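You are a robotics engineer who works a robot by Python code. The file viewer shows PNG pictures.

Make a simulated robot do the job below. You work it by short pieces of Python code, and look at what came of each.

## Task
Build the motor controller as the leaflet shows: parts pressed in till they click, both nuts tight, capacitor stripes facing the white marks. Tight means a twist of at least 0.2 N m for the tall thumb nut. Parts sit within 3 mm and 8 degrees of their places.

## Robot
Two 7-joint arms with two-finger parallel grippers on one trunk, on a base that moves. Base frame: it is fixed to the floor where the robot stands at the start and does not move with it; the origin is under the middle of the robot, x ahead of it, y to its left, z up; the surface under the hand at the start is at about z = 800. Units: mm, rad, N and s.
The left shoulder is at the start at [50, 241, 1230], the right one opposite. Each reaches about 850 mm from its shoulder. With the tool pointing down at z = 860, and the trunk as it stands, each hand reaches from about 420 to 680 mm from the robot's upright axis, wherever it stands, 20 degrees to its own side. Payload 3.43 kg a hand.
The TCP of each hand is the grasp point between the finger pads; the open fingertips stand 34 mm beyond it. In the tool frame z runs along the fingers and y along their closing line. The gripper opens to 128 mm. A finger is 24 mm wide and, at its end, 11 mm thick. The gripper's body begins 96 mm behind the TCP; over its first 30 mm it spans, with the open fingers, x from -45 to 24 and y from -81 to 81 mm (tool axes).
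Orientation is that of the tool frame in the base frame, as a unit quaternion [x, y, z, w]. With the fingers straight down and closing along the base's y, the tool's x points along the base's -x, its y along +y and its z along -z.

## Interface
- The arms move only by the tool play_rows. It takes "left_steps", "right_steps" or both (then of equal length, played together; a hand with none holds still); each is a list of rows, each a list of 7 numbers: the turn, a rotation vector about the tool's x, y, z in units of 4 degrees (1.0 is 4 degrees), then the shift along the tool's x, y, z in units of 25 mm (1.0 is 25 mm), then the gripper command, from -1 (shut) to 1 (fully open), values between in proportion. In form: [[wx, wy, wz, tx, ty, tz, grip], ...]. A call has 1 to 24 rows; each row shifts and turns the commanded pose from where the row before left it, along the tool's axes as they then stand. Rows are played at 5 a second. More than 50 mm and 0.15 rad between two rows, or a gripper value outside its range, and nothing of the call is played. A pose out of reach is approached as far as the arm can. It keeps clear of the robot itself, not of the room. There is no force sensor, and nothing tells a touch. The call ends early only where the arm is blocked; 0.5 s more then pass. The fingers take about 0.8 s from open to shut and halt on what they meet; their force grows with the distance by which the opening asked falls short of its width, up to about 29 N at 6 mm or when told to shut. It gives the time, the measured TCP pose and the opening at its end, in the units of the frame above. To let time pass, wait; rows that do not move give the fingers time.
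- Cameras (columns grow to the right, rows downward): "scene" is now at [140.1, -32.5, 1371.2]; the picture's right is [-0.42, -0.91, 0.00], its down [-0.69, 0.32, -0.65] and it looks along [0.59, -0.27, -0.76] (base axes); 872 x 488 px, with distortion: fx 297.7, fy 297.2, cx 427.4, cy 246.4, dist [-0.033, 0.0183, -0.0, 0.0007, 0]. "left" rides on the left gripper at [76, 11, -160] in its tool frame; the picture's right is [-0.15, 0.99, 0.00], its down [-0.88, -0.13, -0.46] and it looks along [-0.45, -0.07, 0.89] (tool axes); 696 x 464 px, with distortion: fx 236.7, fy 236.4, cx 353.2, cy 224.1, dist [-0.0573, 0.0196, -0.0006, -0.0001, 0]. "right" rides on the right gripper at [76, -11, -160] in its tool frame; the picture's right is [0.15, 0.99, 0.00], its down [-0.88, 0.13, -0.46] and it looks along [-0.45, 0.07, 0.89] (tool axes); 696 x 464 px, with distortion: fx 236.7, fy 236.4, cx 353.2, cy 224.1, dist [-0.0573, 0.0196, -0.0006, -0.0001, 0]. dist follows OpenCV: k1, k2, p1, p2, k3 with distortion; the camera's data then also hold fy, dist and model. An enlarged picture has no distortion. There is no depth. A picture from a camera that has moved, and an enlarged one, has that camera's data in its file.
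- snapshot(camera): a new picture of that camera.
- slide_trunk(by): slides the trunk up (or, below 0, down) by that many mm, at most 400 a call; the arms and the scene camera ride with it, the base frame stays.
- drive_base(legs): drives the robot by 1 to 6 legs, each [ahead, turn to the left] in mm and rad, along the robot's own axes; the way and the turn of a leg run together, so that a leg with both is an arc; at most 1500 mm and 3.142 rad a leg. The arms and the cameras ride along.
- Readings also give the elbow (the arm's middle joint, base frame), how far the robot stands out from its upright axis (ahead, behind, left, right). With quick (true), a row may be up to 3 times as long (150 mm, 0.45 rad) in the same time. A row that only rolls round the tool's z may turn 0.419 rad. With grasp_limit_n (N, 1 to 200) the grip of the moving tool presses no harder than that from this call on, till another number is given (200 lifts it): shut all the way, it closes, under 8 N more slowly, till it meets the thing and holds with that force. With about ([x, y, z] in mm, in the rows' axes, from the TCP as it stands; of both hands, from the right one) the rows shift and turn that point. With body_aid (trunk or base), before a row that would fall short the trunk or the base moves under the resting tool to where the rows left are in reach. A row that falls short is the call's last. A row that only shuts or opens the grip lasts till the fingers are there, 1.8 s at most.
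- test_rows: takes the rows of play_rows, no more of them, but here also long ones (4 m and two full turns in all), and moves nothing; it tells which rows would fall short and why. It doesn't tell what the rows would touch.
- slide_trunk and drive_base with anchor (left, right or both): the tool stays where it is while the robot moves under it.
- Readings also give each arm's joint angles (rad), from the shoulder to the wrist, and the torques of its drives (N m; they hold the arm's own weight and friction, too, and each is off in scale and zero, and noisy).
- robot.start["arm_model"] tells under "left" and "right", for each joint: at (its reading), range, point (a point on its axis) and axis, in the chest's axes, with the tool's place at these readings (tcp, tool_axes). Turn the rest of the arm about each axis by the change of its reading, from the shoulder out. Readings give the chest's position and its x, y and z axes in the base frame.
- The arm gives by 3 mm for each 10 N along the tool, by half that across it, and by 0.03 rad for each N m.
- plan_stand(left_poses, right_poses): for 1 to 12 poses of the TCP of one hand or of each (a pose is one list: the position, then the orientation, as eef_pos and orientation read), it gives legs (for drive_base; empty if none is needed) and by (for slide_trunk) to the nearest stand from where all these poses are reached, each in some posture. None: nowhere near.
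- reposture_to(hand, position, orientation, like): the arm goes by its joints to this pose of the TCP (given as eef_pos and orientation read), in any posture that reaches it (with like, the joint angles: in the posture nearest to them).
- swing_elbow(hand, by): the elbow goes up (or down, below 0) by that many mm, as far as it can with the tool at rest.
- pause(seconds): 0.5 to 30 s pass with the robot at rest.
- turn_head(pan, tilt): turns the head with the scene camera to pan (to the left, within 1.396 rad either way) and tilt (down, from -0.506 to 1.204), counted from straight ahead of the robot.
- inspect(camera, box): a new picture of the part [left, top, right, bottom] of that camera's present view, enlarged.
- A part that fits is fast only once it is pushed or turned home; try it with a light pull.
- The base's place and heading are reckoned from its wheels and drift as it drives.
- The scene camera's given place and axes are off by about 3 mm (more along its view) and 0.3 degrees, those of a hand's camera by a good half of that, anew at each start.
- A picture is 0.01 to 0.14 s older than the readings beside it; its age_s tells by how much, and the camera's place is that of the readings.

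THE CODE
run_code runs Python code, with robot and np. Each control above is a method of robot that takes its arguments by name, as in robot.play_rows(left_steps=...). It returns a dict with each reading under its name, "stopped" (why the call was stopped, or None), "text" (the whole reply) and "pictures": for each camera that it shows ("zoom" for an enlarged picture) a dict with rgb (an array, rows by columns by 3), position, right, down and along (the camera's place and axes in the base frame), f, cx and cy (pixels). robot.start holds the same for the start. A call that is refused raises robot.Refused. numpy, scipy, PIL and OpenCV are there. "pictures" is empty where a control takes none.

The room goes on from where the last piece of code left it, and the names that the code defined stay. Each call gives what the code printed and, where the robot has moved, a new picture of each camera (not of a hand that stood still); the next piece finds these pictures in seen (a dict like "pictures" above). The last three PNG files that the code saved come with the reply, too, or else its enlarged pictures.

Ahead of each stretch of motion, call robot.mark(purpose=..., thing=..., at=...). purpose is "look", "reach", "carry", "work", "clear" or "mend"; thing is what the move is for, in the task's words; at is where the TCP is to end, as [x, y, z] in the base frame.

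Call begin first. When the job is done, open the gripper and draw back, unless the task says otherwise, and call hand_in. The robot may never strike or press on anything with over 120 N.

Request:
begin()

```text
The code runs in /workdir/runs/start0.
time_s: 0.0
left_eef_pos: [371.5, -34.8, 1146.0]
left_orientation: [0.0, 1.0, 0.0, 0.001]
left_grip_width: 127.8
left_joint angles: [1.939, 0.127, -1.487, 1.618, 1.944, -1.677, 1.525]
left_joint torques: [10.5, 1.97, 6.94, -1.82, 0.11, 0.09, -0.07]
left_elbow: [339.4, 258.8, 1342.3]
right_eef_pos: [393.2, -366.0, 1114.4]
right_orientation: [0.0, 1.0, 0.001, 0.0]
right_grip_width: 127.9
right_joint angles: [-0.215, 2.512, 0.042, 1.913, 2.433, -1.112, 0.258]
right_joint torques: [7.2, 6.44, 3.67, -4.35, -0.04, 0.03, -0.01]
right_elbow: [122.4, -423.6, 1472.3]
trunk travel left (down, up): [-401.0, 0.0]
robot x, y, heading: [1.2, -1.8, 0.0]
stands out: [438.0, 280.0, 312.0, 491.0]
chest position: [0.1, -0.5, 1228.8]
chest axes: [[1.0, 0.0, 0.0], [0.0, 1.0, 0.0], [0.0, 0.0, 1.0]]
head pan, tilt: [-0.435, 0.866]
at 0 s; pictures: scene, right, left
```

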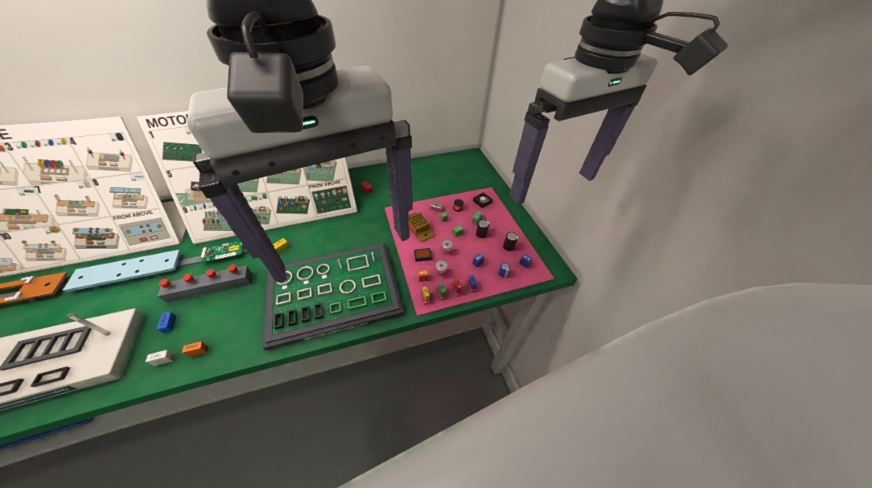

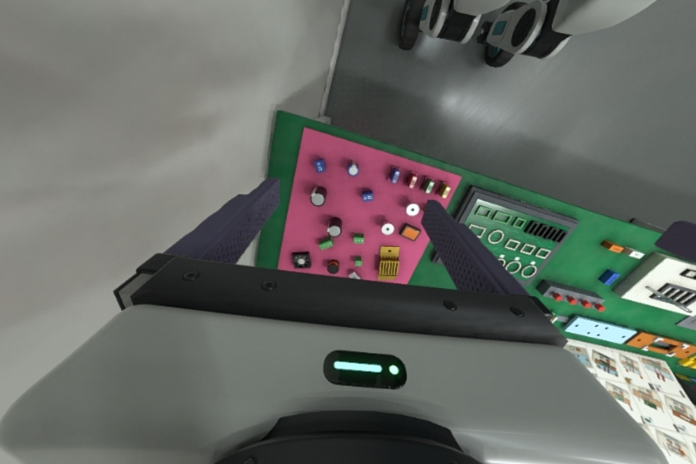

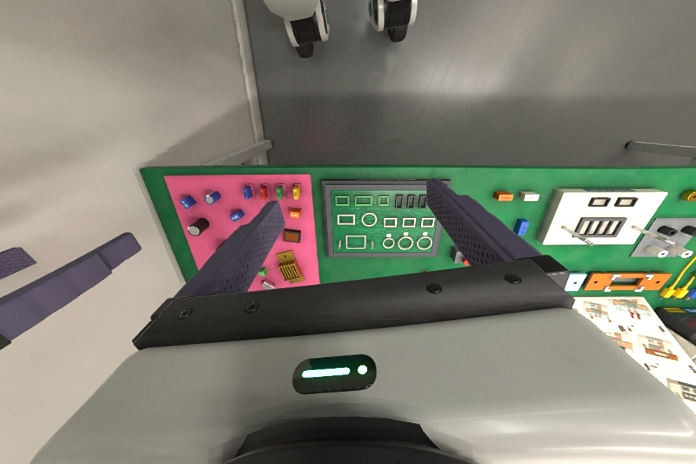

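```python
from PIL import Image
import cv2, json
print(robot.start.keys())
for k,v in robot.start['pictures'].items():
    print(k, {a:(b if a!='rgb' else b.shape) for a,b in v.items()})
print(json.dumps(robot.start['arm_model'],default=str))
def save(p,name):
    Image.fromarray(p['rgb']).save(name)
r=robot.inspect(camera='scene',box=[130,100,370,250]); save(r['pictures']['zoom'],'a.png'); print(r['text'])
r=robot.inspect(camera='scene',box=[385,180,555,320]); save(r['pictures']['zoom'],'b.png'); print({a:(b if a!='rgb' else b.shape) for a,b in r['pictures']['zoom'].items()})
r=robot.inspect(camera='scene',box=[255,235,415,355]); save(r['pictures']['zoom'],'c.png')
```

```text
dict_keys(['stopped', 'text', 'time_s', 'left_eef_pos', 'left_orientation', 'left_grip_width', 'left_joint angles', 'left_joint torques', 'left_elbow', 'right_eef_pos', 'right_orientation', 'right_grip_width', 'right_joint angles', 'right_joint torques', 'right_elbow', 'trunk travel left (down, up)', 'robot x, y, heading', 'stands out', 'chest position', 'chest axes', 'head pan, tilt', 'pictures', 'arm_model'])
scene {'position': array([ 140.1,  -32.5, 1371.2]), 'right': array([-0.421 , -0.9071,  0.    ]), 'down': array([-0.6908,  0.3206, -0.6481]), 'along': array([ 0.5878, -0.2728, -0.7616]), 'f': 297.7, 'cx': 427.4, 'cy': 246.4, 'fy': 297.2, 'dist': array([-0.033 ,  0.0183, -0.    ,  0.0007,  0.    ]), 'model': 'radial', 'age_s': 0.033, 'rgb': (488, 872, 3)}
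right {'position': array([ 318. , -377.9, 1275. ]), 'right': array([-0.1471,  0.9891, -0.0011]), 'down': array([0.8808, 0.1316, 0.4548]), 'along': array([ 0.45  ,  0.066 , -0.8905]), 'f': 236.7, 'cx': 353.2, 'cy': 224.1, 'fy': 236.4, 'dist': array([-0.0573,  0.0196, -0.0006, -0.0001,  0.    ]), 'model': 'radial', 'age_s': 0.044, 'rgb': (464, 696, 3)}
left {'position': array([ 295.8,  -24.1, 1306.5]), 'right': array([ 0.1457,  0.9893, -0.002 ]), 'down': array([ 0.8803, -0.1288,  0.4566]), 'along': array([ 0.4514, -0.0682, -0.8897]), 'f': 236.7, 'cx': 353.2, 'cy': 224.1, 'fy': 236.4, 'dist': array([-0.0573,  0.0196, -0.0006, -0.0001,  0.    ]), 'model': 'radial', 'age_s': 0.044, 'rgb': (464, 696, 3)}
{"left": {"at": [1.93871, 0.12828, -1.4872, 1.61705, 1.9436, -1.67813, 1.52455], "range": [[-1.15192, 2.96706], [-0.40143, 2.56563], [-2.56563, 2.56563], [0.03491, 2.51327], [-2.86234, 2.86234], [-2.00713, 2.00713], [-3.00197, 3.00197]], "point": [[50.0, 176.8, 0.0], [50.0, 241.2, 0.0], [136.1, 253.0, 33.2], [338.7, 261.0, 113.1], [361.6, 167.3, 130.6], [371.0, -35.3, 152.5], [371.0, -35.3, 97.5]], "axis": [[0.0, -1.0, 0.0], [-0.3597, 0.0, 0.9331], [-0.9254, -0.1279, -0.3567], [0.3684, -0.0829, -0.926], [-0.046, 0.9932, -0.1072], [-0.9989, -0.0463, 0.0], [0.0, 0.0001, 1.0]], "slides": [false, false, false, false, false, false, false], "tcp": [371.0, -35.3, -83.5], "tool_axes": [[-1.0, -0.0001, 0.0], [-0.0001, 1.0, -0.0001], [0.0, -0.0001, -1.0]]}, "right": {"at": [-0.21537, 2.51205, 0.04171, 1.91288, 2.43264, -1.11143, 0.25866], "range": [[-1.15192, 2.96706], [-0.40143, 2.56563], [-2.56563, 2.56563], [0.03491, 2.51327], [-2.86234, 2.86234], [-2.00713, 2.00713], [-3.00197, 3.00197]], "point": [[50.0, -176.7, 0.0], [50.0, -241.1, 0.0], [66.1, -295.9, 73.4], [123.2, -423.0, 241.0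], [216.2, -411.8, 212.0], [393.0, -365.1, 121.6], [393.0, -365.1, 66.6]], "axis": [[0.0, -1.0, 0.0], [-0.9769, 0.0, 0.2137], [0.1728, -0.5887, 0.7897], [0.085, 0.8076, 0.5835], [0.8665, 0.2292, -0.4435], [0.2557, -0.9668, 0.0], [0.0, 0.0, -1.0]], "slides": [false, false, false, false, false, false, false], "tcp": [393.0, -365.1, -114.4], "tool_axes": [[-1.0, 0.0001, 0.0], [0.0001, 1.0, 0.0], [0.0, 0.0, -1.0]]}}
3.20 times; it has an f, cx and cy of its own
{'position': array([ 140.1,  -32.5, 1371.2]), 'right': array([-0.421 , -0.9071,  0.    ]), 'down': array([-0.6908,  0.3206, -0.6481]), 'along': array([ 0.5878, -0.2728, -0.7616]), 'f': 1028.3, 'cx': 287.6, 'cy': 231.0, 'age_s': 0.033, 'rgb': (487, 872, 3)}
at 0 s; pictures: a.png, b.png, c.png
```

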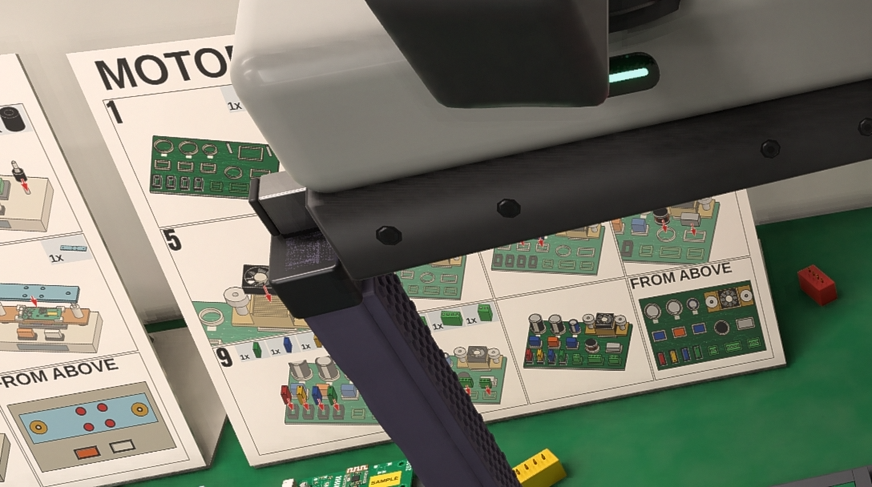

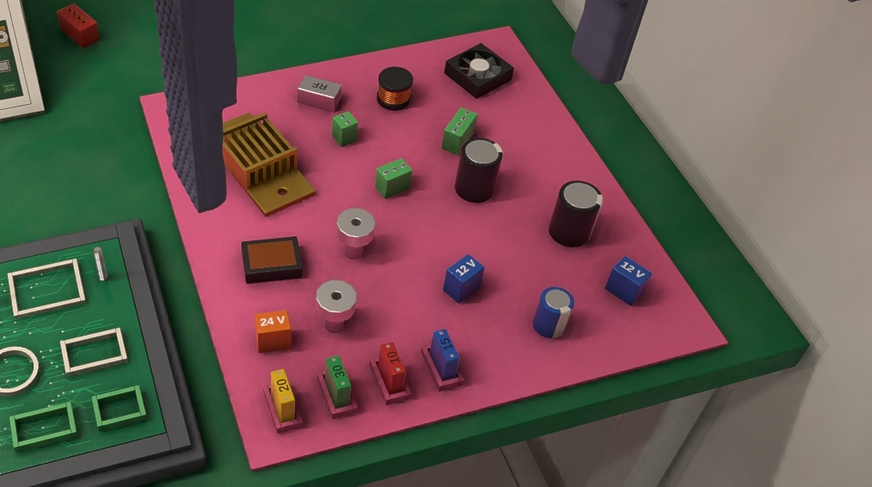

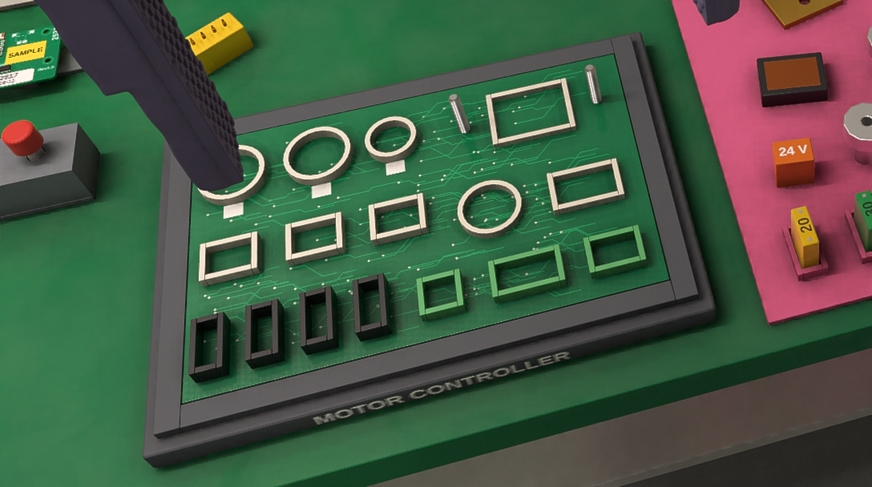

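```python
from scipy.spatial.transform import Rotation as Rot
np.set_printoptions(precision=2,suppress=True,linewidth=160)
def ray(p,u,v):
    fx=p['f']; fy=p.get('fy',fx)
    if 'dist' in p and p['dist'] is not None:
        K=np.array([[fx,0,p['cx']],[0,fy,p['cy']],[0,0,1]])
        x,y=cv2.undistortPointsIter(np.array([[[u,v]]],float),K,np.array(p['dist'],float),None,None,(3,50,1e-9))[0,0]
    else:
        x=(u-p['cx'])/fx; y=(v-p['cy'])/fy
    d=x*np.array(p['right'])+y*np.array(p['down'])+np.array(p['along'])
    return np.array(p['position'],float), d/np.linalg.norm(d)
def onz(p,u,v,z):
    o,d=ray(p,u,v); return o+d*(z-o[2])/d[2]
def proj(p,P):
    P=np.atleast_2d(np.array(P,float))-np.array(p['position'])
    M=np.array([p['right'],p['down'],p['along']],float)
    c=P@np.linalg.inv(M)
    x=c[:,0]/c[:,2]; y=c[:,1]/c[:,2]
    if 'dist' in p and p['dist'] is not None:
        k1,k2,p1,p2,k3=p['dist']; r2=x*x+y*y; s=1+k1*r2+k2*r2*r2+k3*r2**3
        x,y=x*s+2*p1*x*y+p2*(r2+2*x*x), y*s+p1*(r2+2*y*y)+2*p2*x*y
    return np.stack([p['f']*x+p['cx'],p.get('fy',p['f'])*y+p['cy']],1).squeeze()
def tri(obs):
    A=np.zeros((3,3)); b=np.zeros(3); rs=[]
    for p,u,v in obs:
        o,d=ray(p,u,v); M=np.eye(3)-np.outer(d,d); A+=M; b+=M@o; rs.append((o,M))
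    X=np.linalg.solve(A,b)
    return X,[round(float(np.linalg.norm(M@(X-o))),2) for o,M in rs]
def zoom(cam,box,name=None):
    p=robot.inspect(camera=cam,box=[int(round(b)) for b in box])['pictures']['zoom']
    if name: save(p,name)
    return p
S0=robot.start['pictures']
zs_mat=zoom('scene',[385,180,555,320])
zs_brd=zoom('scene',[255,235,415,355])
zr_mat=zoom('right',[270,120,470,290],'a.png')
zl_brd=zoom('left',[315,170,455,265],'b.png')
zl_mat=zoom('left',[160,165,330,295],'c.png')
```

```text
at 0 s; pictures: a.png, b.png, c.png
```

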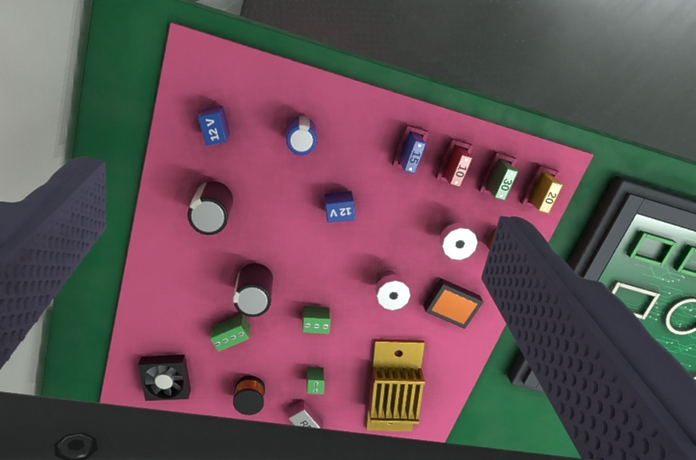

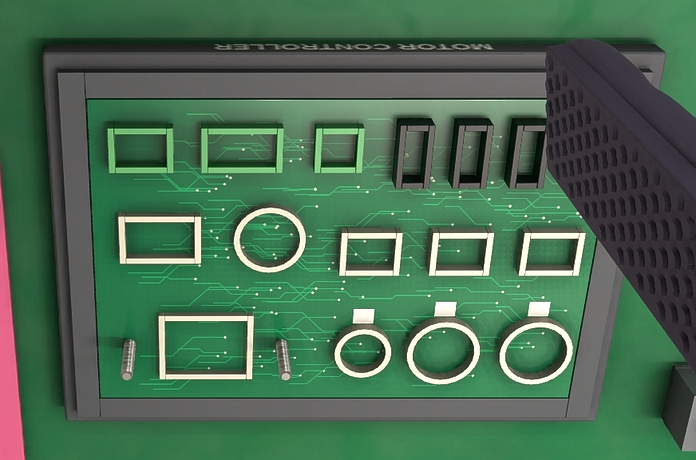

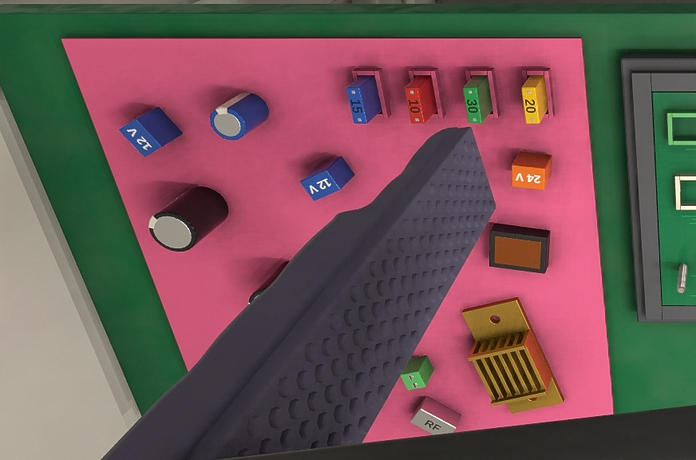

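```python
print('mat near-left',tri([(zs_mat,252,469),(zr_mat,592,154),(zl_mat,582,39)]))
print('mat near-right',tri([(zs_mat,727,343),(zr_mat,170,23),(zl_mat,62,39)]))
print('mat far-left',onz(zs_mat,140,97,800),'far-right',onz(zs_mat,510,26,800))
print('board near-right',tri([(zs_brd,670,281),(zl_brd,87,99)]))
print('board far-right',tri([(zs_brd,614,54),(zl_brd,99,398)]))
print('stud R top',tri([(zs_brd,590,68),(zl_brd,127,374)]))
print('stud L top',tri([(zs_brd,454,98),(zl_brd,285,375)]))
print('nut1',tri([(zs_mat,336,296),(zr_mat,460,244)]))
print('nut2',tri([(zs_mat,356,222),(zr_mat,393,295)]))
print('cap1',tri([(zs_mat,580,195),(zr_mat,208,217),(zl_mat,172,232)]))
print('capS',tri([(zs_mat,556,299),(zr_mat,302,141),(zl_mat,228,124)]))
print('table corner',onz(zs_mat,808,346,800))
for uv in [(137,116),(357,212),(192,244),(480,148)]:
    print(uv,onz(S0['scene'],*uv,800))
```

```text
mat near-left (array([ 417.51, -137.47,  799.87]), [0.2, 1.88, 1.95])
mat near-right (array([ 370.2 , -464.78,  798.52]), [1.66, 0.49, 2.0])
mat far-left [ 762.84 -188.03  800.  ] far-right [ 713.17 -513.83  800.  ]
board near-right (array([458.33, -98.21, 806.92]), [0.56, 0.56])
board far-right (array([ 623.69, -123.19,  804.15]), [1.05, 1.05])
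stud R top (array([ 589.35, -100.89,  839.06]), [0.23, 0.23])
stud L top (array([602.63, -24.36, 836.78]), [0.26, 0.26])
nut1 (array([ 490.78, -230.08,  834.15]), [0.15, 0.15])
nut2 (array([ 542.04, -271.31,  833.87]), [0.23, 0.23])
cap1 (array([ 494.24, -422.24,  841.96]), [1.57, 0.34, 1.87])
capS (array([ 431.14, -361.53,  831.34]), [1.26, 0.56, 1.66])
table corner [ 343.83 -509.15  800.  ]
(137, 116) [1725.46  551.27  800.  ]
(357, 212) [ 779.04 -111.47  800.  ]
(192, 244) [843.67 309.66 800.  ]
(480, 148) [ 916.98 -597.5   800.  ]
at 0 s; pictures: none, as the robot has not moved
```

```python
z1=zoom('right',[280,0,480,135],'a.png')
z2=zoom('left',[200,0,450,170],'b.png')
z3=zoom('scene',[430,230,640,420],'c.png')
for uv in [(350,0),(327,115)]: print('R',onz(S0['right'],*uv,0))
for uv in [(247,0),(268,140)]: print('L',onz(S0['left'],*uv,0))
for uv in [(308,55),(398,40)]: print('wheel',onz(S0['left'],*uv,50))
```

```text
R [ -76.18 -451.39    0.  ]
R [ 381.98 -500.66    0.  ]
L [-176.94 -417.4     0.  ]
L [ 396.3  -498.61    0.  ]
wheel [  66.87 -196.01   50.  ]
wheel [ 69.89 203.92  50.  ]
at 0 s; pictures: a.png, b.png, c.png
```

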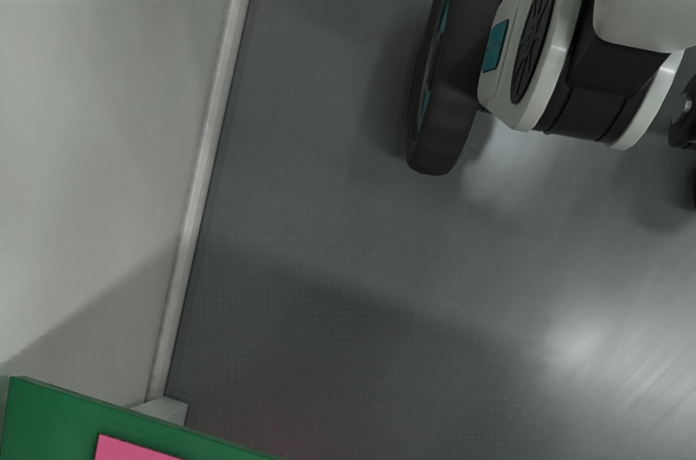

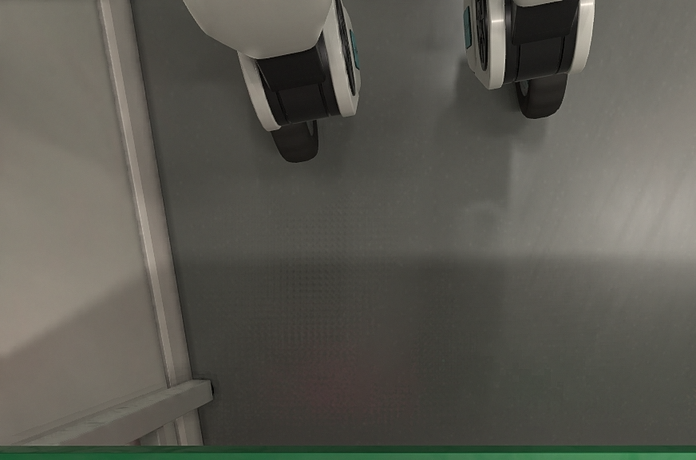

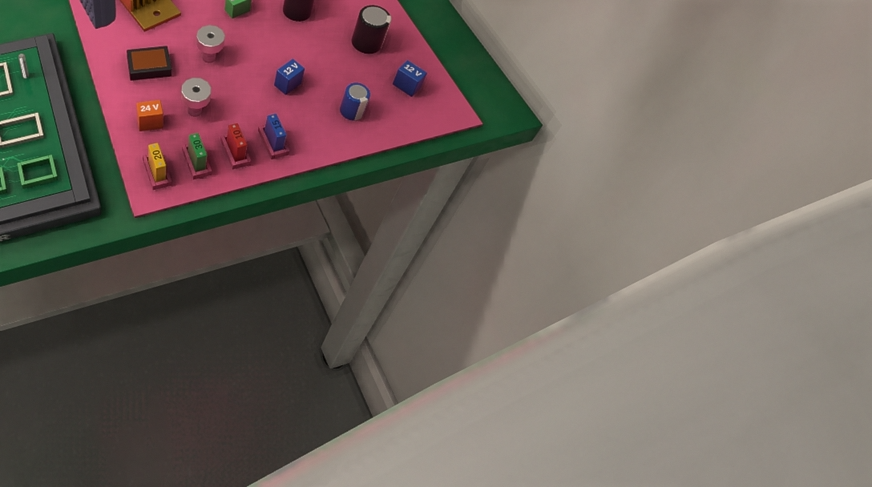

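```python
AM=robot.start['arm_model']
def fk(hand,q):
    m=AM[hand]; R=np.eye(3); t=np.zeros(3); pts=[]; axs=[]
    for i in range(7):
        p=np.array(m['point'][i]); a=np.array(m['axis'][i]); a=a/np.linalg.norm(a)
        pts.append(R@p+t); axs.append(R@a)
        Ri=Rot.from_rotvec(a*(q[i]-m['at'][i])).as_matrix()
        t=R@(p-Ri@p)+t; R=R@Ri
    return R@np.array(m['tcp'])+t, R@np.array(m['tool_axes']).T, np.array(pts), np.array(axs)
def Rdown(yaw):
    # yaw (deg) about base z from the start orientation
    return Rot.from_euler('z',yaw,degrees=True).as_matrix()@np.diag([-1.,1,-1])
def quat(R): return [float(x) for x in Rot.from_matrix(R).as_quat()]
for nm,uv,z in [('fan',(479,66),812),('ind',(395,79),825),('rf',(319,87),815),('t2',(345,120),820),('t4',(461,122),820),('t3',(394,169),820),('hs',(258,140),825),('chip',(271,254),812),('r24',(273,320),825),('r12a',(465,266),825),('r12b',(630,269),825),('capA',(481,152),842),('f20',(282,385),830),('f15',(444,343),830)]:
    print(nm,onz(zs_mat,*uv,z))
for uv in [(182,404),(670,281),(614,54),(228,172),(208,335)]:
    print(onz(zs_brd,*uv,810))
poses=[[690,-450,830]+quat(Rdown(0)),[630,125,840]+quat(Rdown(-8)),[445,-165,840]+quat(Rdown(-8)),[445,-435,840]+quat(Rdown(-60)),[500,150,840]+quat(Rdown(-8))]
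print(robot.plan_stand(right_poses=poses))
r=robot.test_rows(right_steps=[[0,0,0,-4,6,10,1]]); print(r)
```

```text
fan [ 667.56 -451.8   812.  ]
ind [ 670.01 -372.9   825.  ]
rf [ 697.   -318.87  815.  ]
t2 [ 649.24 -317.84  820.  ]
t4 [ 609.47 -398.23  820.  ]
t3 [ 587.06 -326.96  820.  ]
hs [ 652.8  -245.83  825.  ]
chip [ 557.39 -213.34  812.  ]
r24 [ 496.79 -187.59  825.  ]
r12a [ 482.78 -324.1   825.  ]
r12b [ 433.58 -423.96  825.  ]
capA [ 557.69 -380.46  842.  ]
f20 [ 446.82 -171.07  830.  ]
f15 [ 431.79 -276.93  830.  ]
[493.63 144.49 810.  ]
[456.45 -97.3  810.  ]
[ 618.23 -121.24  810.  ]
[627.21 105.56 810.  ]
[526.87 128.31 810.  ]
{'stopped': None, 'text': 'legs: [[0.0, 0.321], [237.2, 0.0], [0.0, -0.321]]\nby: 0.0', 'legs': [[0.0, 0.321], [237.2, 0.0], [0.0, -0.321]], 'by': 0.0, 'pictures': {}}
{'stopped': None, 'text': 'right hand would fall short: row 1 (row 1: joint 1, 2 at its end (1 is at the shoulder); short by 48.0 mm and 0.0 rad; another posture of the arm reaches the last pose; with body_aid the robot looks for a place from which the rows are in reach)', 'right hand would fall short': 'row 1 (row 1: joint 1, 2 at its end (1 is at the shoulder); short by 48.0 mm and 0.0 rad; another posture of the arm reaches the last pose; with body_aid the robot looks for a place from which the rows are in reach)', 'pictures': {}}
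at 0 s; pictures: scene
```

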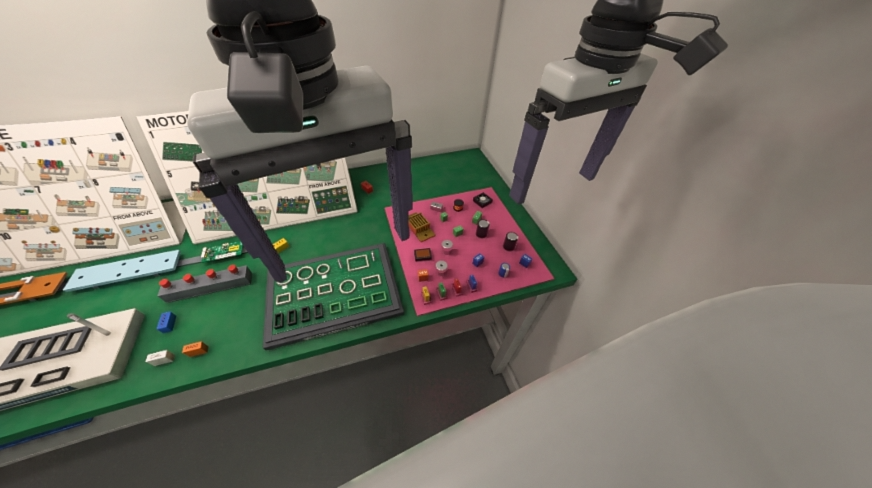

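```python
from scipy.optimize import least_squares
def chest_T(B,th,z=1229):
    return np.array([B[0],B[1],z],float), Rot.from_euler('z',th,degrees=True).as_matrix()
def wall_d(P): return np.array([0.141,0.990])@(np.array(P)[:2]-np.array([344,-515]))
def ik(hand,P,R,C,q0,w=0.5,swivel=None):
    c,Rc=C; Pl=Rc.T@(np.array(P,float)-c); Rl=Rc.T@R
    rg=np.array(AM[hand]['range']); q0=np.clip(q0,rg[:,0]+1e-3,rg[:,1]-1e-3)
    def f(q):
        p,r,pts,_=fk(hand,q)
        e=[p-Pl,300*Rot.from_matrix(r@Rl.T).as_rotvec(),w*(q-q0)]
        if swivel is not None: e.append([swv(hand,pts)-swivel])
        return np.concatenate(e)
    s=least_squares(f,q0,bounds=(rg[:,0],rg[:,1]))
    p,r,pts,_=fk(hand,s.x)
    return s.x,np.linalg.norm(s.fun[:6]),Rc@pts[3]+c
def swv(hand,pts):
    S=pts[1];E=pts[3];W=pts[5]; a=(W-S)/np.linalg.norm(W-S)
    d=np.array([0,0,-1.]); d-=a*(a@d); d/=np.linalg.norm(d); o=np.cross(d,a)
    if hand=='left': o=-o
    e=E-S
    return np.degrees(np.arctan2(e@o,e@d))
qn=np.array([0.6,0.7,0.5,1.5,0.5,1.0,0.0])
p,r,pts,_=fk('right',qn); print(p,r,pts[3],swv('right',pts))
qn=np.array([0.6,0.7,0.5,1.5,-0.5,-1.0,0.0])
p,r,pts,_=fk('right',qn); print(p,r,pts[3],swv('right',pts))
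rng=np.random.default_rng(0)
C=chest_T((200,100),0)
rg=np.array(AM['right']['range'])
sol=[]
for k in range(40):
    q,e,E=ik('right',[560,-200,850],Rdown(-8),C,rng.uniform(rg[:,0],rg[:,1]),w=0.01,swivel=60)
    if e<0.5 and not any(np.abs(q-s).max()<0.2 for s in sol): sol.append(q); print(q,E,swv('right',fk('right',q)[2]))
```

```text
[ 313.83 -592.72  244.29] [[ 0.86  0.44 -0.27]
 [-0.46  0.88 -0.04]
 [ 0.22  0.16  0.96]] [ 194.94 -448.13 -180.71] 11.280071287013568
[ 450.5 -807.6    6.4] [[-0.49  0.82  0.31]
 [-0.12  0.29 -0.95]
 [-0.87 -0.5  -0.04]] [ 194.94 -448.13 -180.71] 11.291286534445286
[ 0.27  0.89 -0.48  2.07  0.93 -1.77  0.83] [ 321.18 -376.55 1039.19] 59.99999399154784
[ 0.27  0.89 -0.48  2.07 -2.21  1.77 -2.31] [ 321.18 -376.55 1039.19] 60.000000052024305
at 0 s; pictures: none, as the robot has not moved
```

```python
qN=np.array([0.27,0.89,-0.48,2.07,0.93,-1.77,0.83])
spots=dict(fan=[668,-452,840],rf=[697,-319,840],r12b=[434,-424,840],capB=[494,-422,850],f20=[447,-171,850],f15=[432,-277,850],capL=[627,106,860],fuseL=[527,128,850],hs=[595,-62,900],t3=[480,-70,840])
for B,th,zc in [((200,100),0,1229),((170,110),0,1229),((130,60),20,1229),((120,70),25,1229),((160,70),12,1229)]:
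    C=chest_T(B,th,zc); S=C[0]+C[1]@np.array([50,-241,0])
    print('stand',B,th,'S',S,'wall',round(wall_d(S)))
    for n,P in spots.items():
        out=[]
        for sw in (45,70,95):
            q,e,E=ik('right',P,Rdown(-8),C,qN,w=0.01,swivel=sw)
            mg=np.minimum(q-rg[:,0],rg[:,1]-q)
            out.append(f"sw{sw}: e{e:.0f} m{mg.min():.2f}(j{mg.argmin()+1}) wall{wall_d(E):.0f} q7 {q[6]:.2f}")
        print('  ',n,' | '.join(out))
```

```text
stand (200, 100) 0 S [ 250. -141. 1229.] wall 357
   fan sw45: e0 m0.32(j6) wall156 q7 -0.12 | sw70: e0 m0.50(j6) wall120 q7 0.02 | sw95: e0 m0.72(j6) wall105 q7 0.08
   rf sw45: e0 m0.25(j6) wall189 q7 0.23 | sw70: e0 m0.47(j6) wall146 q7 0.39 | sw95: e0 m0.73(j6) wall131 q7 0.47
   r12b sw45: e0 m0.11(j6) wall165 q7 -0.17 | sw70: e0 m0.39(j6) wall100 q7 0.07 | sw95: e0 m0.00(j1) wall58 q7 0.22
   capB sw45: e0 m0.10(j6) wall145 q7 -0.06 | sw70: e0 m0.39(j6) wall84 q7 0.15 | sw95: e0 m0.25(j1) wall51 q7 0.28
   f20 sw45: e0 m0.06(j6) wall159 q7 0.80 | sw70: e0 m0.07(j4) wall94 q7 1.11 | sw95: e0 m0.07(j4) wall77 q7 1.35
   f15 sw45: e0 m0.05(j6) wall177 q7 0.30 | sw70: e0 m0.15(j4) wall95 q7 0.58 | sw95: e0 m0.15(j4) wall52 q7 0.81
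   capL sw45: e0 m0.16(j6) wall380 q7 1.26 | sw70: e0 m0.41(j6) wall360 q7 1.44 | sw95: e0 m0.57(j2) wall367 q7 1.53
   fuseL sw45: e0 m0.12(j6) wall374 q7 1.54 | sw70: e0 m0.39(j6) wall364 q7 1.75 | sw95: e0 m0.52(j2) wall383 q7 1.88
   hs sw45: e1 m0.00(j6) wall240 q7 1.13 | sw70: e0 m0.29(j6) wall201 q7 1.31 | sw95: e0 m0.52(j4) wall198 q7 1.41
   t3 sw45: e0 m0.08(j6) wall196 q7 1.21 | sw70: e0 m0.21(j4) wall161 q7 1.50 | sw95: e0 m0.21(j4) wall174 q7 1.72
stand (170, 110) 0 S [ 220. -131. 1229.] wall 363
   fan sw45: e0 m0.39(j6) wall175 q7 -0.18 | sw70: e0 m0.54(j6) wall147 q7 -0.07 | sw95: e0 m0.72(j6) wall136 q7 -0.03
   rf sw45: e0 m0.30(j6) wall207 q7 0.17 | sw70: e0 m0.50(j6) wall170 q7 0.31 | sw95: e0 m0.73(j6) wall158 q7 0.37
   r12b sw45: e0 m0.12(j6) wall158 q7 -0.15 | sw70: e0 m0.40(j6) wall96 q7 0.08 | sw95: e0 m0.12(j1) wall59 q7 0.22
   capB sw45: e0 m0.13(j6) wall145 q7 -0.06 | sw70: e0 m0.40(j6) wall88 q7 0.14 | sw95: e0 m0.57(j1) wall58 q7 0.26
   f20 sw45: e0 m0.05(j6) wall168 q7 0.76 | sw70: e0 m0.16(j4) wall103 q7 1.05 | sw95: e0 m0.16(j4) wall86 q7 1.27
   f15 sw45: e0 m0.05(j6) wall173 q7 0.31 | sw70: e0 m0.25(j4) wall96 q7 0.58 | sw95: e0 m0.25(j4) wall57 q7 0.78
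   capL sw45: e0 m0.19(j6) wall389 q7 1.17 | sw70: e0 m0.42(j6) wall367 q7 1.34 | sw95: e0 m0.57(j2) wall372 q7 1.42
   fuseL sw45: e0 m0.13(j6) wall376 q7 1.45 | sw70: e0 m0.40(j6) wall362 q7 1.65 | sw95: e0 m0.56(j2) wall377 q7 1.77
   hs sw45: e0 m0.00(j6) wall255 q7 1.02 | sw70: e0 m0.30(j6) wall211 q7 1.21 | sw95: e0 m0.63(j4) wall206 q7 1.31
   t3 sw45: e0 m0.08(j6) wall207 q7 1.13 | sw70: e0 m0.30(j4) wall167 q7 1.40 | sw95: e0 m0.30(j4) wall174 q7 1.60
stand (130, 60) 20 S [ 259.41 -149.36 1229.  ] wall 350
   fan sw45: e0 m0.30(j6) wall147 q7 -0.09 | sw70: e0 m0.49(j6) wall108 q7 0.06 | sw95: e0 m0.73(j6) wall92 q7 0.12
   rf sw45: e0 m0.23(j6) wall180 q7 0.26 | sw70: e0 m0.46(j6) wall135 q7 0.43 | sw95: e0 m0.73(j6) wall119 q7 0.52
   r12b sw45: e0 m0.10(j6) wall163 q7 -0.17 | sw70: e0 m0.21(j1) wall97 q7 0.07 | sw95: e2 m0.00(j1) wall69 q7 0.18
   capB sw45: e0 m0.10(j6) wall142 q7 -0.05 | sw70: e0 m0.30(j1) wall79 q7 0.17 | sw95: e1 m0.00(j1) wall51 q7 0.28
   f20 sw45: e0 m0.04(j4) wall151 q7 0.84 | sw70: e0 m0.04(j4) wall87 q7 1.15 | sw95: e0 m0.04(j4) wall73 q7 1.41
   f15 sw45: e0 m0.05(j6) wall174 q7 0.31 | sw70: e0 m0.11(j4) wall90 q7 0.60 | sw95: e0 m0.11(j4) wall45 q7 0.84
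   capL sw45: e0 m0.16(j6) wall377 q7 1.29 | sw70: e0 m0.41(j6) wall358 q7 1.47 | sw95: e0 m0.70(j6) wall366 q7 1.56
   fuseL sw45: e0 m0.12(j6) wall373 q7 1.58 | sw70: e0 m0.39(j6) wall366 q7 1.79 | sw95: e0 m0.72(j4) wall385 q7 1.91
   hs sw45: e1 m0.00(j6) wall234 q7 1.17 | sw70: e0 m0.29(j6) wall197 q7 1.35 | sw95: e0 m0.50(j4) wall195 q7 1.46
   t3 sw45: e0 m0.08(j6) wall190 q7 1.26 | sw70: e0 m0.19(j4) wall160 q7 1.55 | sw95: e0 m0.19(j4) wall176 q7 1.78
stand (120, 70) 25 S [ 267.17 -127.29 1229.  ] wall 373
   fan sw45: e0 m0.31(j6) wall165 q7 -0.15 | sw70: e0 m0.50(j6) wall128 q7 -0.01 | sw95: e0 m0.67(j1) wall112 q7 0.05
   rf sw45: e0 m0.23(j6) wall195 q7 0.21 | sw70: e0 m0.46(j6) wall150 q7 0.38 | sw95: e0 m0.73(j6) wall133 q7 0.46
   r12b sw45: e0 m0.11(j6) wall184 q7 -0.24 | sw70: e0 m0.17(j1) wall121 q7 -0.00 | sw95: e0 m0.09(j2) wall78 q7 0.15
   capB sw45: e0 m0.10(j6) wall162 q7 -0.12 | sw70: e0 m0.23(j1) wall102 q7 0.09 | sw95: e2 m0.00(j1) wall78 q7 0.18
   f20 sw45: e0 m0.03(j4) wall176 q7 0.72 | sw70: e0 m0.03(j4) wall105 q7 1.03 | sw95: e2 m0.00(j3) wall82 q7 1.32
   f15 sw45: e0 m0.05(j6) wall203 q7 0.20 | sw70: e0 m0.14(j4) wall119 q7 0.49 | sw95: e0 m0.14(j4) wall71 q7 0.72
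   capL sw45: e0 m0.14(j6) wall379 q7 1.29 | sw70: e0 m0.40(j6) wall357 q7 1.48 | sw95: e0 m0.70(j6) wall366 q7 1.58
   fuseL sw45: e0 m0.10(j6) wall374 q7 1.58 | sw70: e0 m0.38(j6) wall366 q7 1.80 | sw95: e0 m0.63(j4) wall387 q7 1.93
   hs sw45: e1 m0.00(j6) wall239 q7 1.14 | sw70: e0 m0.28(j6) wall201 q7 1.31 | sw95: e0 m0.45(j4) wall197 q7 1.43
   t3 sw45: e0 m0.08(j6) wall198 q7 1.19 | sw70: e0 m0.15(j4) wall162 q7 1.49 | sw95: e0 m0.15(j4) wall174 q7 1.72
stand (160, 70) 12 S [ 259.01 -155.34 1229.  ] wall 344
   fan sw45: e0 m0.29(j6) wall142 q7 -0.07 | sw70: e0 m0.49(j6) wall102 q7 0.08 | sw95: e0 m0.73(j6) wall86 q7 0.14
   rf sw45: e0 m0.23(j6) wall176 q7 0.28 | sw70: e0 m0.46(j6) wall130 q7 0.45 | sw95: e0 m0.73(j6) wall115 q7 0.53
   r12b sw45: e0 m0.10(j6) wall159 q7 -0.15 | sw70: e0 m0.27(j1) wall91 q7 0.09 | sw95: e1 m0.00(j1) wall57 q7 0.22
   capB sw45: e0 m0.09(j6) wall137 q7 -0.03 | sw70: e0 m0.38(j6) wall73 q7 0.19 | sw95: e1 m0.00(j1) wall40 q7 0.32
   f20 sw45: e0 m0.04(j4) wall144 q7 0.87 | sw70: e0 m0.04(j4) wall83 q7 1.18 | sw95: e0 m0.04(j4) wall71 q7 1.44
   f15 sw45: e0 m0.05(j6) wall167 q7 0.33 | sw70: e0 m0.10(j4) wall83 q7 0.63 | sw95: e0 m0.10(j3) wall39 q7 0.87
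   capL sw45: e0 m0.16(j6) wall377 q7 1.30 | sw70: e0 m0.41(j6) wall358 q7 1.47 | sw95: e0 m0.70(j6) wall366 q7 1.56
   fuseL sw45: e0 m0.12(j6) wall373 q7 1.58 | sw70: e0 m0.40(j6) wall366 q7 1.79 | sw95: e0 m0.68(j2) wall385 q7 1.91
   hs sw45: e1 m0.00(j6) wall233 q7 1.18 | sw70: e0 m0.29(j6) wall196 q7 1.36 | sw95: e0 m0.50(j4) wall194 q7 1.47
   t3 sw45: e0 m0.08(j6) wall188 q7 1.28 | sw70: e0 m0.20(j4) wall160 q7 1.57 | sw95: e0 m0.20(j4) wall177 q7 1.80
at 0 s; pictures: none, as the robot has not moved
```

```python
o1=zoom('scene',[400,190,500,250],'a.png')
o2=zoom('scene',[405,240,505,310],'b.png')
o3=zoom('scene',[320,240,410,320],'c.png')
print(o1['f'],o2['f'],o3['f'])
```

```text
2406.4 2061.4 1799.2
at 0 s; pictures: a.png, b.png, c.png
```

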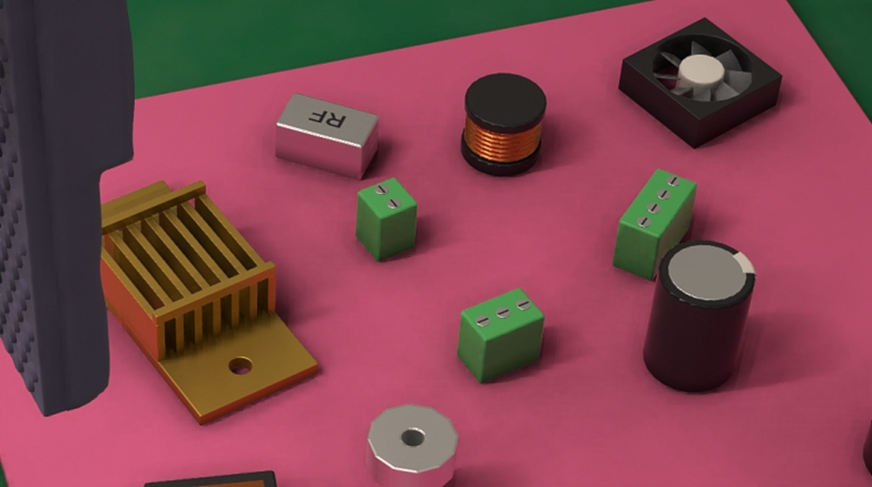

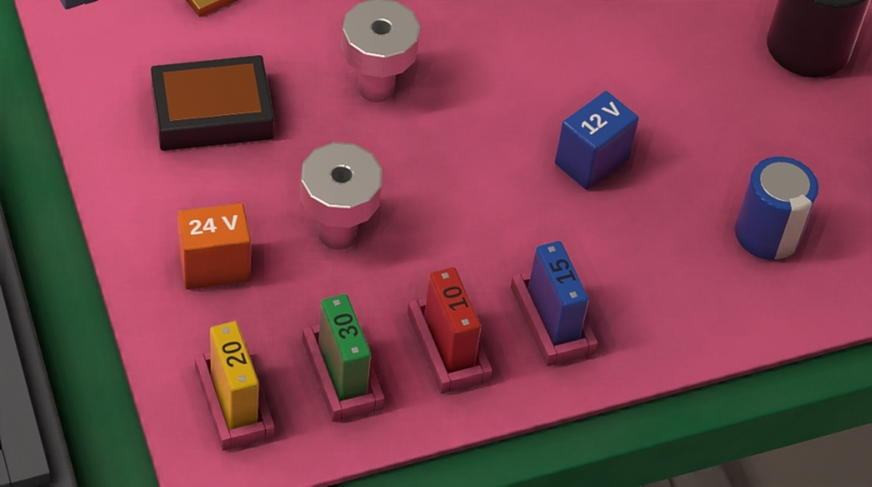

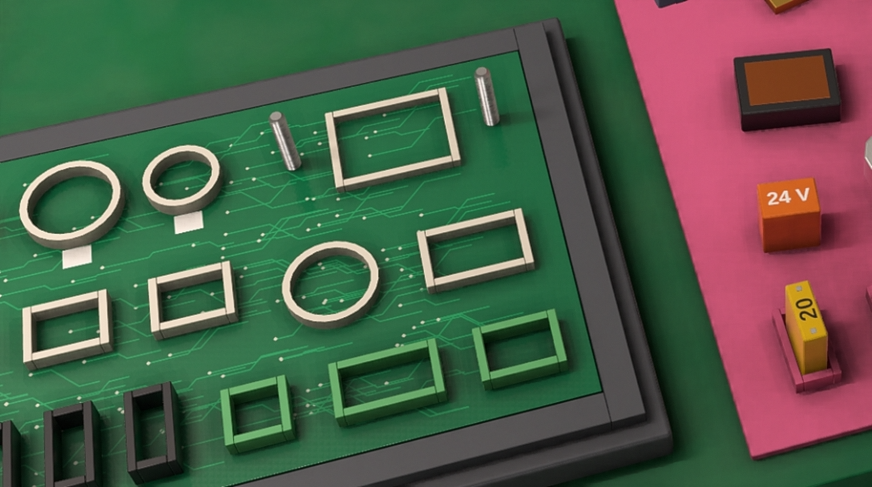

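```python
robot.mark(purpose='reach',thing='motor controller parts on the mat',at=[583,-205,1114])
r=robot.drive_base(legs=[[30,0.8],[194,0],[30,-0.8]])
print(r['text']); last=r
```

```text
time_s: 5.8
left_eef_pos: [560.5, 131.2, 1145.8]
left_orientation: [-0.001, 1.0, 0.0, 0.001]
left_grip_width: 127.8
left_joint angles: [1.939, 0.127, -1.485, 1.614, 1.943, -1.681, 1.524]
left_joint torques: [9.9, 2.45, 7.16, -1.48, 0.09, 0.28, -0.1]
left_elbow: [527.2, 426.2, 1343.2]
right_eef_pos: [583.2, -196.4, 1116.3]
right_orientation: [-0.001, 1.0, 0.001, 0.0]
right_grip_width: 127.9
right_joint angles: [-0.216, 2.51, 0.045, 1.913, 2.431, -1.112, 0.262]
right_joint torques: [6.68, 7.1, 3.7, -4.44, -0.08, 0.02, 0.02]
right_elbow: [315.1, -259.3, 1469.9]
trunk travel left (down, up): [-401.0, 0.0]
robot x, y, heading: [190.9, 165.0, 0.001]
stands out: [438.0, 280.0, 312.0, 491.0]
chest position: [189.8, 166.9, 1229.1]
chest axes: [[1.0, 0.0021, 0.0], [-0.0021, 1.0, -0.0004], [0.0, 0.0004, 1.0]]
head pan, tilt: [-0.435, 0.866]
at 6 s; pictures: scene, right, left
```

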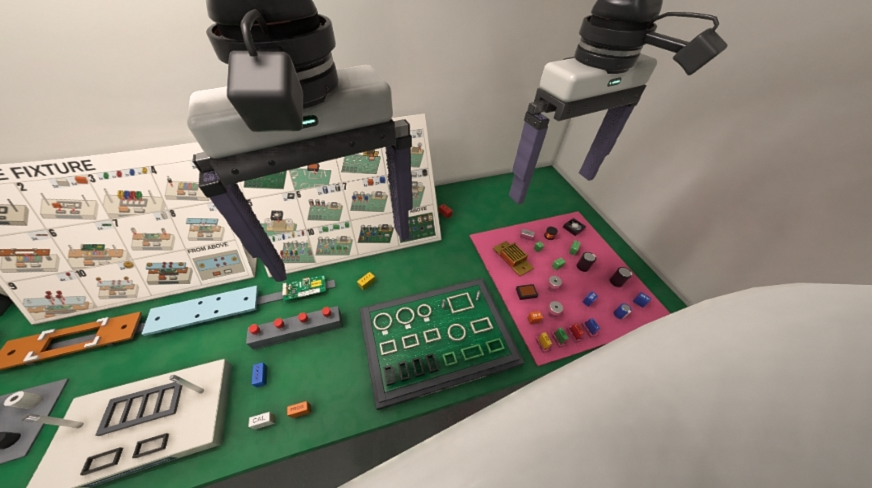

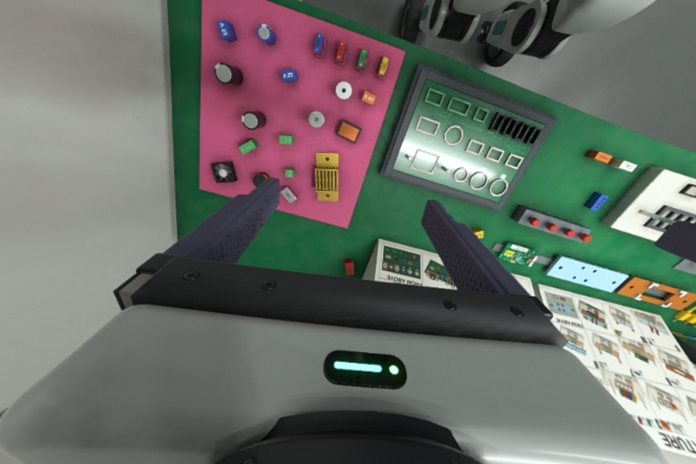

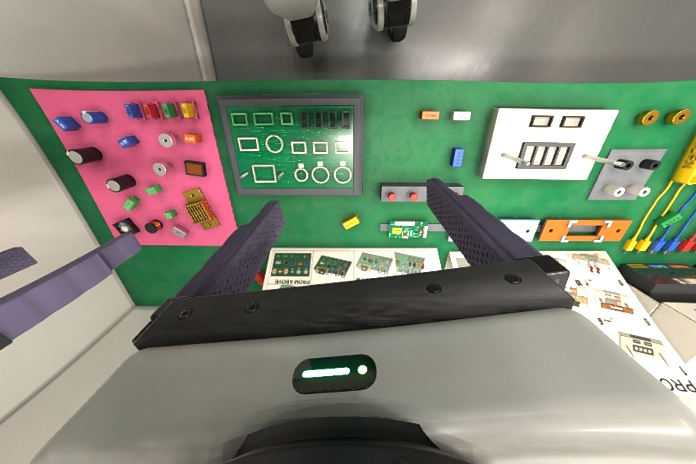

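```python
P1={k:dict(v) for k,v in seen.items()}
def zat(cam,P,name=None,mag=6,base=None):
    p=(base or seen)[cam]; u,v=proj(p,P); H,W=p['rgb'].shape[:2]
    w=W/mag/2; h=H/mag/2
    u=min(max(u,w),W-w); v=min(max(v,h),H-h)
    return zoom(cam,[u-w,v-h,u+w,v+h],name)
parts0=dict(fan=[668,-452,810],ind=[670,-373,815],rf=[697,-319,810],t2=[649,-318,812],t4=[609,-398,812],t3=[587,-327,812],hs=[653,-246,815],chip=[557,-213,808],r24=[497,-188,815],r12a=[483,-324,815],r12b=[434,-424,815],capA=[558,-380,825],capB=[494,-422,825],capS=[431,-361,820],f20=[447,-171,820],f30=[442,-206,820],f10=[437,-241,820],f15=[432,-277,820],nut1=[491,-230,820],nut2=[542,-271,820])
Z1={}
for n,P in parts0.items():
    Z1[n]={c:zat(c,P,base=P1) for c in ('scene','right','left')}
ZB={c:[zat(c,P,base=P1) for P in ([500,-50,810],[590,-65,815],[510,20,810],[600,10,810],[520,95,810],[610,80,810])] for c in ('scene','right','left')}
ZBall={c:zat(c,[555,10,810],base=P1,mag=3.6) for c in ('scene','right','left')}
save(ZBall['left'],'a.png')
zoom('scene',[245,150,445,270],'b.png')
zoom('left',[262,230,442,300],'c.png');
```

```text
at 6 s; pictures: a.png, b.png, c.png
```

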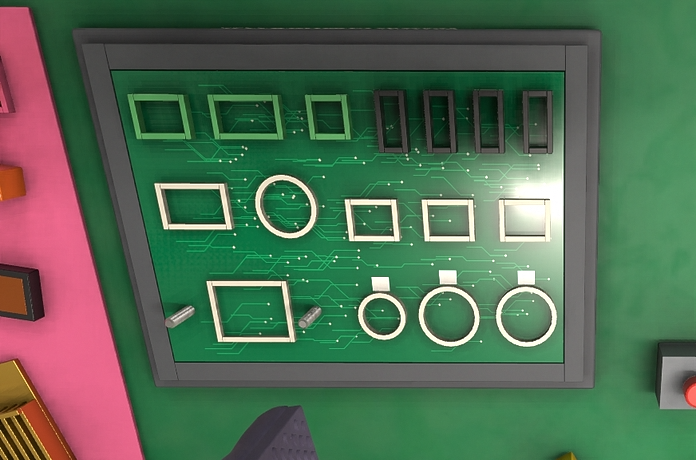

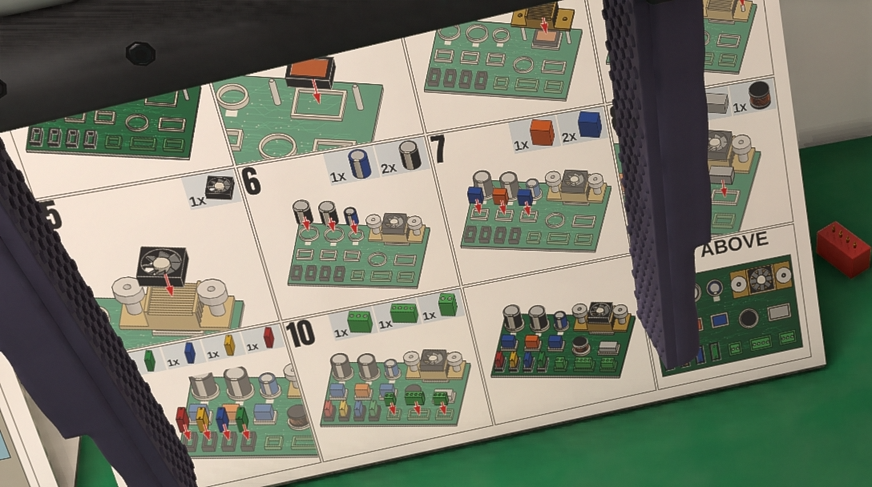

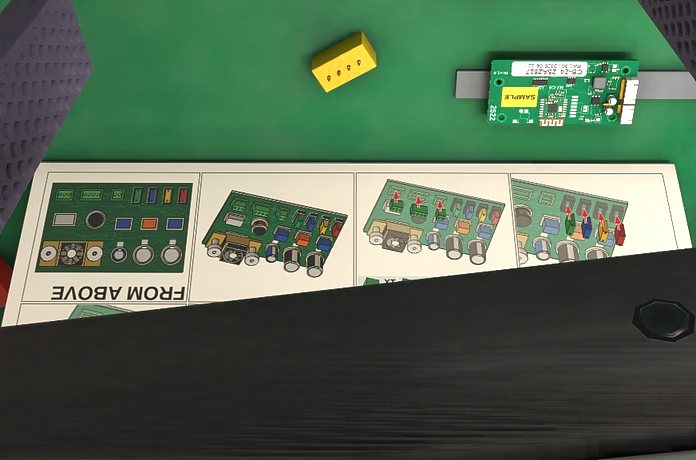

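```python
def pose(hand,r=None):
    r=r or last
    return np.array(r[hand+'_eef_pos'],float), Rot.from_quat(r[hand+'_orientation']).as_matrix()
GRIP={'left':1.0,'right':1.0}
def gcmd(w): return float(np.clip(w/64.0-1,-1,1))
def mkrows(start,g0,wps):
    """wps: dicts with p, R, g (end grip command), v (mm/row), w (rad/row), n (rows), ease"""
    p0,R0=start; rows=[]; g=g0; poses=[]
    for wp in wps:
        p1=np.array(wp.get('p',p0),float); R1=wp.get('R',R0); g1=wp.get('g',g)
        rv=Rot.from_matrix(R0.T@R1).as_rotvec(); L=np.linalg.norm(p1-p0); A=np.linalg.norm(rv)
        n=wp.get('n') or max(1,int(np.ceil(max(L/wp.get('v',35),A/wp.get('w',0.13))-1e-6)))
        pa,Ra=p0,R0
        for i in range(1,n+1):
            s=i/n
            pb=p0+(p1-p0)*s; Rb=R0@Rot.from_rotvec(rv*s).as_matrix()
            gi=g1 if wp.get('gnow') else g+(g1-g)*s
            rows.append([*map(float,np.degrees(Rot.from_matrix(Ra.T@Rb).as_rotvec())/4),*map(float,Ra.T@(pb-pa)/25),float(gi)])
            poses.append((pb,Rb)); pa,Ra=pb,Rb
        p0,R0,g=p1,R1,g1
    return rows,poses,g
def Rtool(z,x):
    z=np.array(z,float); z/=np.linalg.norm(z); x=np.array(x,float); x-=z*(z@x); x/=np.linalg.norm(x)
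    return np.stack([x,np.cross(z,x),z],1)
def report(r,hand):
    p,R=pose(hand,r)
    print(hand,'t',r['time_s'],'p',p,'yaw %.2f'%yawof(R),'z-axis',np.round(R[:,2],3),'w',r[hand+'_grip_width'],'stopped',r['stopped'])
    print('   q',r[hand+'_joint angles'],'tq',r[hand+'_joint torques'],'elbow',r[hand+'_elbow'],'wall',round(wall_d(r[hand+'_elbow'])))
def yawof(R): return np.degrees(np.arctan2(-R[0,1],R[1,1]))
pit=np.radians(30)
RL=Rtool([-0.141*np.cos(pit),-0.99*np.cos(pit),-np.sin(pit)],[0,0,1])
rowsL,ps,g=mkrows(pose('left'),1.0,[dict(p=[595,340,925],R=RL)])
print(len(rowsL),robot.test_rows(left_steps=rowsL)['text'])
def chest(r=None):
    r=r or last; return np.array(r['chest position'],float),np.array(r['chest axes'],float).T
q=np.array(last['left_joint angles'])
for p,R in ps:
    q,e,E=ik('left',p,R,chest(),q,w=1); print(q,round(e,1),E)
```

```text
14 every row is in reach
[ 1.89  0.21 -1.49  1.66  1.96 -1.63  1.58] 0.0 [ 530.92  453.83 1325.98]
[ 1.83  0.3  -1.5   1.71  1.97 -1.58  1.62] 0.0 [ 530.7   480.42 1308.99]
[ 1.78  0.39 -1.51  1.74  1.98 -1.53  1.66] 0.0 [ 527.22  506.78 1291.53]
[ 1.73  0.47 -1.51  1.77  1.99 -1.48  1.68] 0.0 [ 520.51  532.41 1273.98]
[ 1.67  0.56 -1.52  1.8   2.   -1.42  1.7 ] 0.0 [ 510.74  556.79 1256.77]
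[ 1.61  0.65 -1.52  1.81  2.02 -1.37  1.7 ] 0.0 [ 498.29  579.45 1240.3 ]
[ 1.55  0.73 -1.52  1.82  2.04 -1.32  1.7 ] 0.0 [ 483.69  600.   1224.95]
[ 1.49  0.8  -1.53  1.82  2.07 -1.26  1.68] 0.0 [ 467.62  618.15 1210.98]
[ 1.42  0.87 -1.53  1.81  2.11 -1.21  1.66] 0.0 [ 450.82  633.73 1198.53]
[ 1.36  0.94 -1.52  1.79  2.16 -1.17  1.63] 0.0 [ 434.04  646.72 1187.56]
[ 1.29  0.99 -1.52  1.76  2.22 -1.12  1.59] 0.0 [ 417.95  657.21 1177.91]
[ 1.22  1.04 -1.52  1.72  2.3  -1.09  1.54] 0.0 [ 403.06  665.39 1169.29]
[ 1.14  1.07 -1.51  1.68  2.38 -1.06  1.49] 0.0 [ 389.74  671.48 1161.31]
[ 1.07  1.1  -1.5   1.63  2.47 -1.04  1.44] 0.0 [ 378.14  675.72 1153.59]
at 6 s; pictures: scene
```

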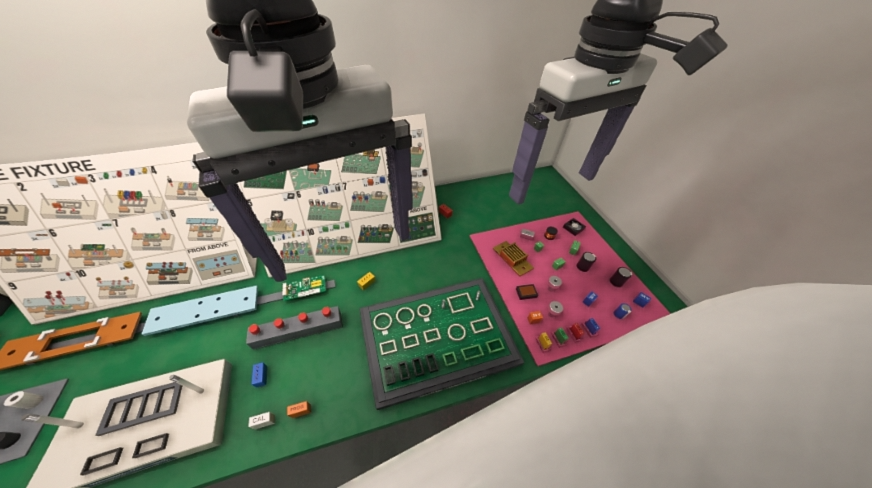

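```python
a=tri([(P1['scene'],172,378),(P1['left'],502,156)]); b=tri([(P1['scene'],203,390),(P1['left'],524,161)]); print(a,b)
print(tri([(P1['scene'],278,324),(P1['left'],414,197)]))
# lowest points of the hand at the parking pose
for nm,pt in dict(tip=[-12,70,34],tip2=[-12,-70,34],body=[-45,100,-96],body2=[-45,-100,-96],back=[-50,0,-160]).items(): print(nm,np.array([595,340,925])+RL@np.array(pt))
```

```text
(array([587.12, 382.22, 943.39]), [18.8, 18.8]) (array([604.9 , 418.26, 880.69]), [20.4, 20.4])
(array([648.42, 252.85, 897.97]), [20.5, 20.5])
tip [522.39 326.66 897.61]
tip2 [660.99 306.92 897.61]
body [510.89 458.68 934.03]
body2 [708.9  430.48 934.03]
back [618.06 501.93 961.7 ]
at 6 s; pictures: none, as the robot has not moved
```

```python
a=tri([(P1['scene'],172,378),(P1['left'],524,161)]); b=tri([(P1['scene'],203,390),(P1['left'],502,156)]); print(a,b)
print(tri([(P1['scene'],302,318),(P1['left'],414,197)]))
print(tri([(P1['scene'],31,417),(P1['left'],613,162)]))
```

```text
(array([609.89, 422.31, 910.37]), [2.43, 2.43]) (array([618.61, 429.39, 825.4 ]), [1.1, 1.1])
(array([679.35, 246.4 , 834.8 ]), [0.2, 0.2])
(array([636.11, 587.5 , 904.49]), [3.91, 3.91])
at 6 s; pictures: none, as the robot has not moved
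```

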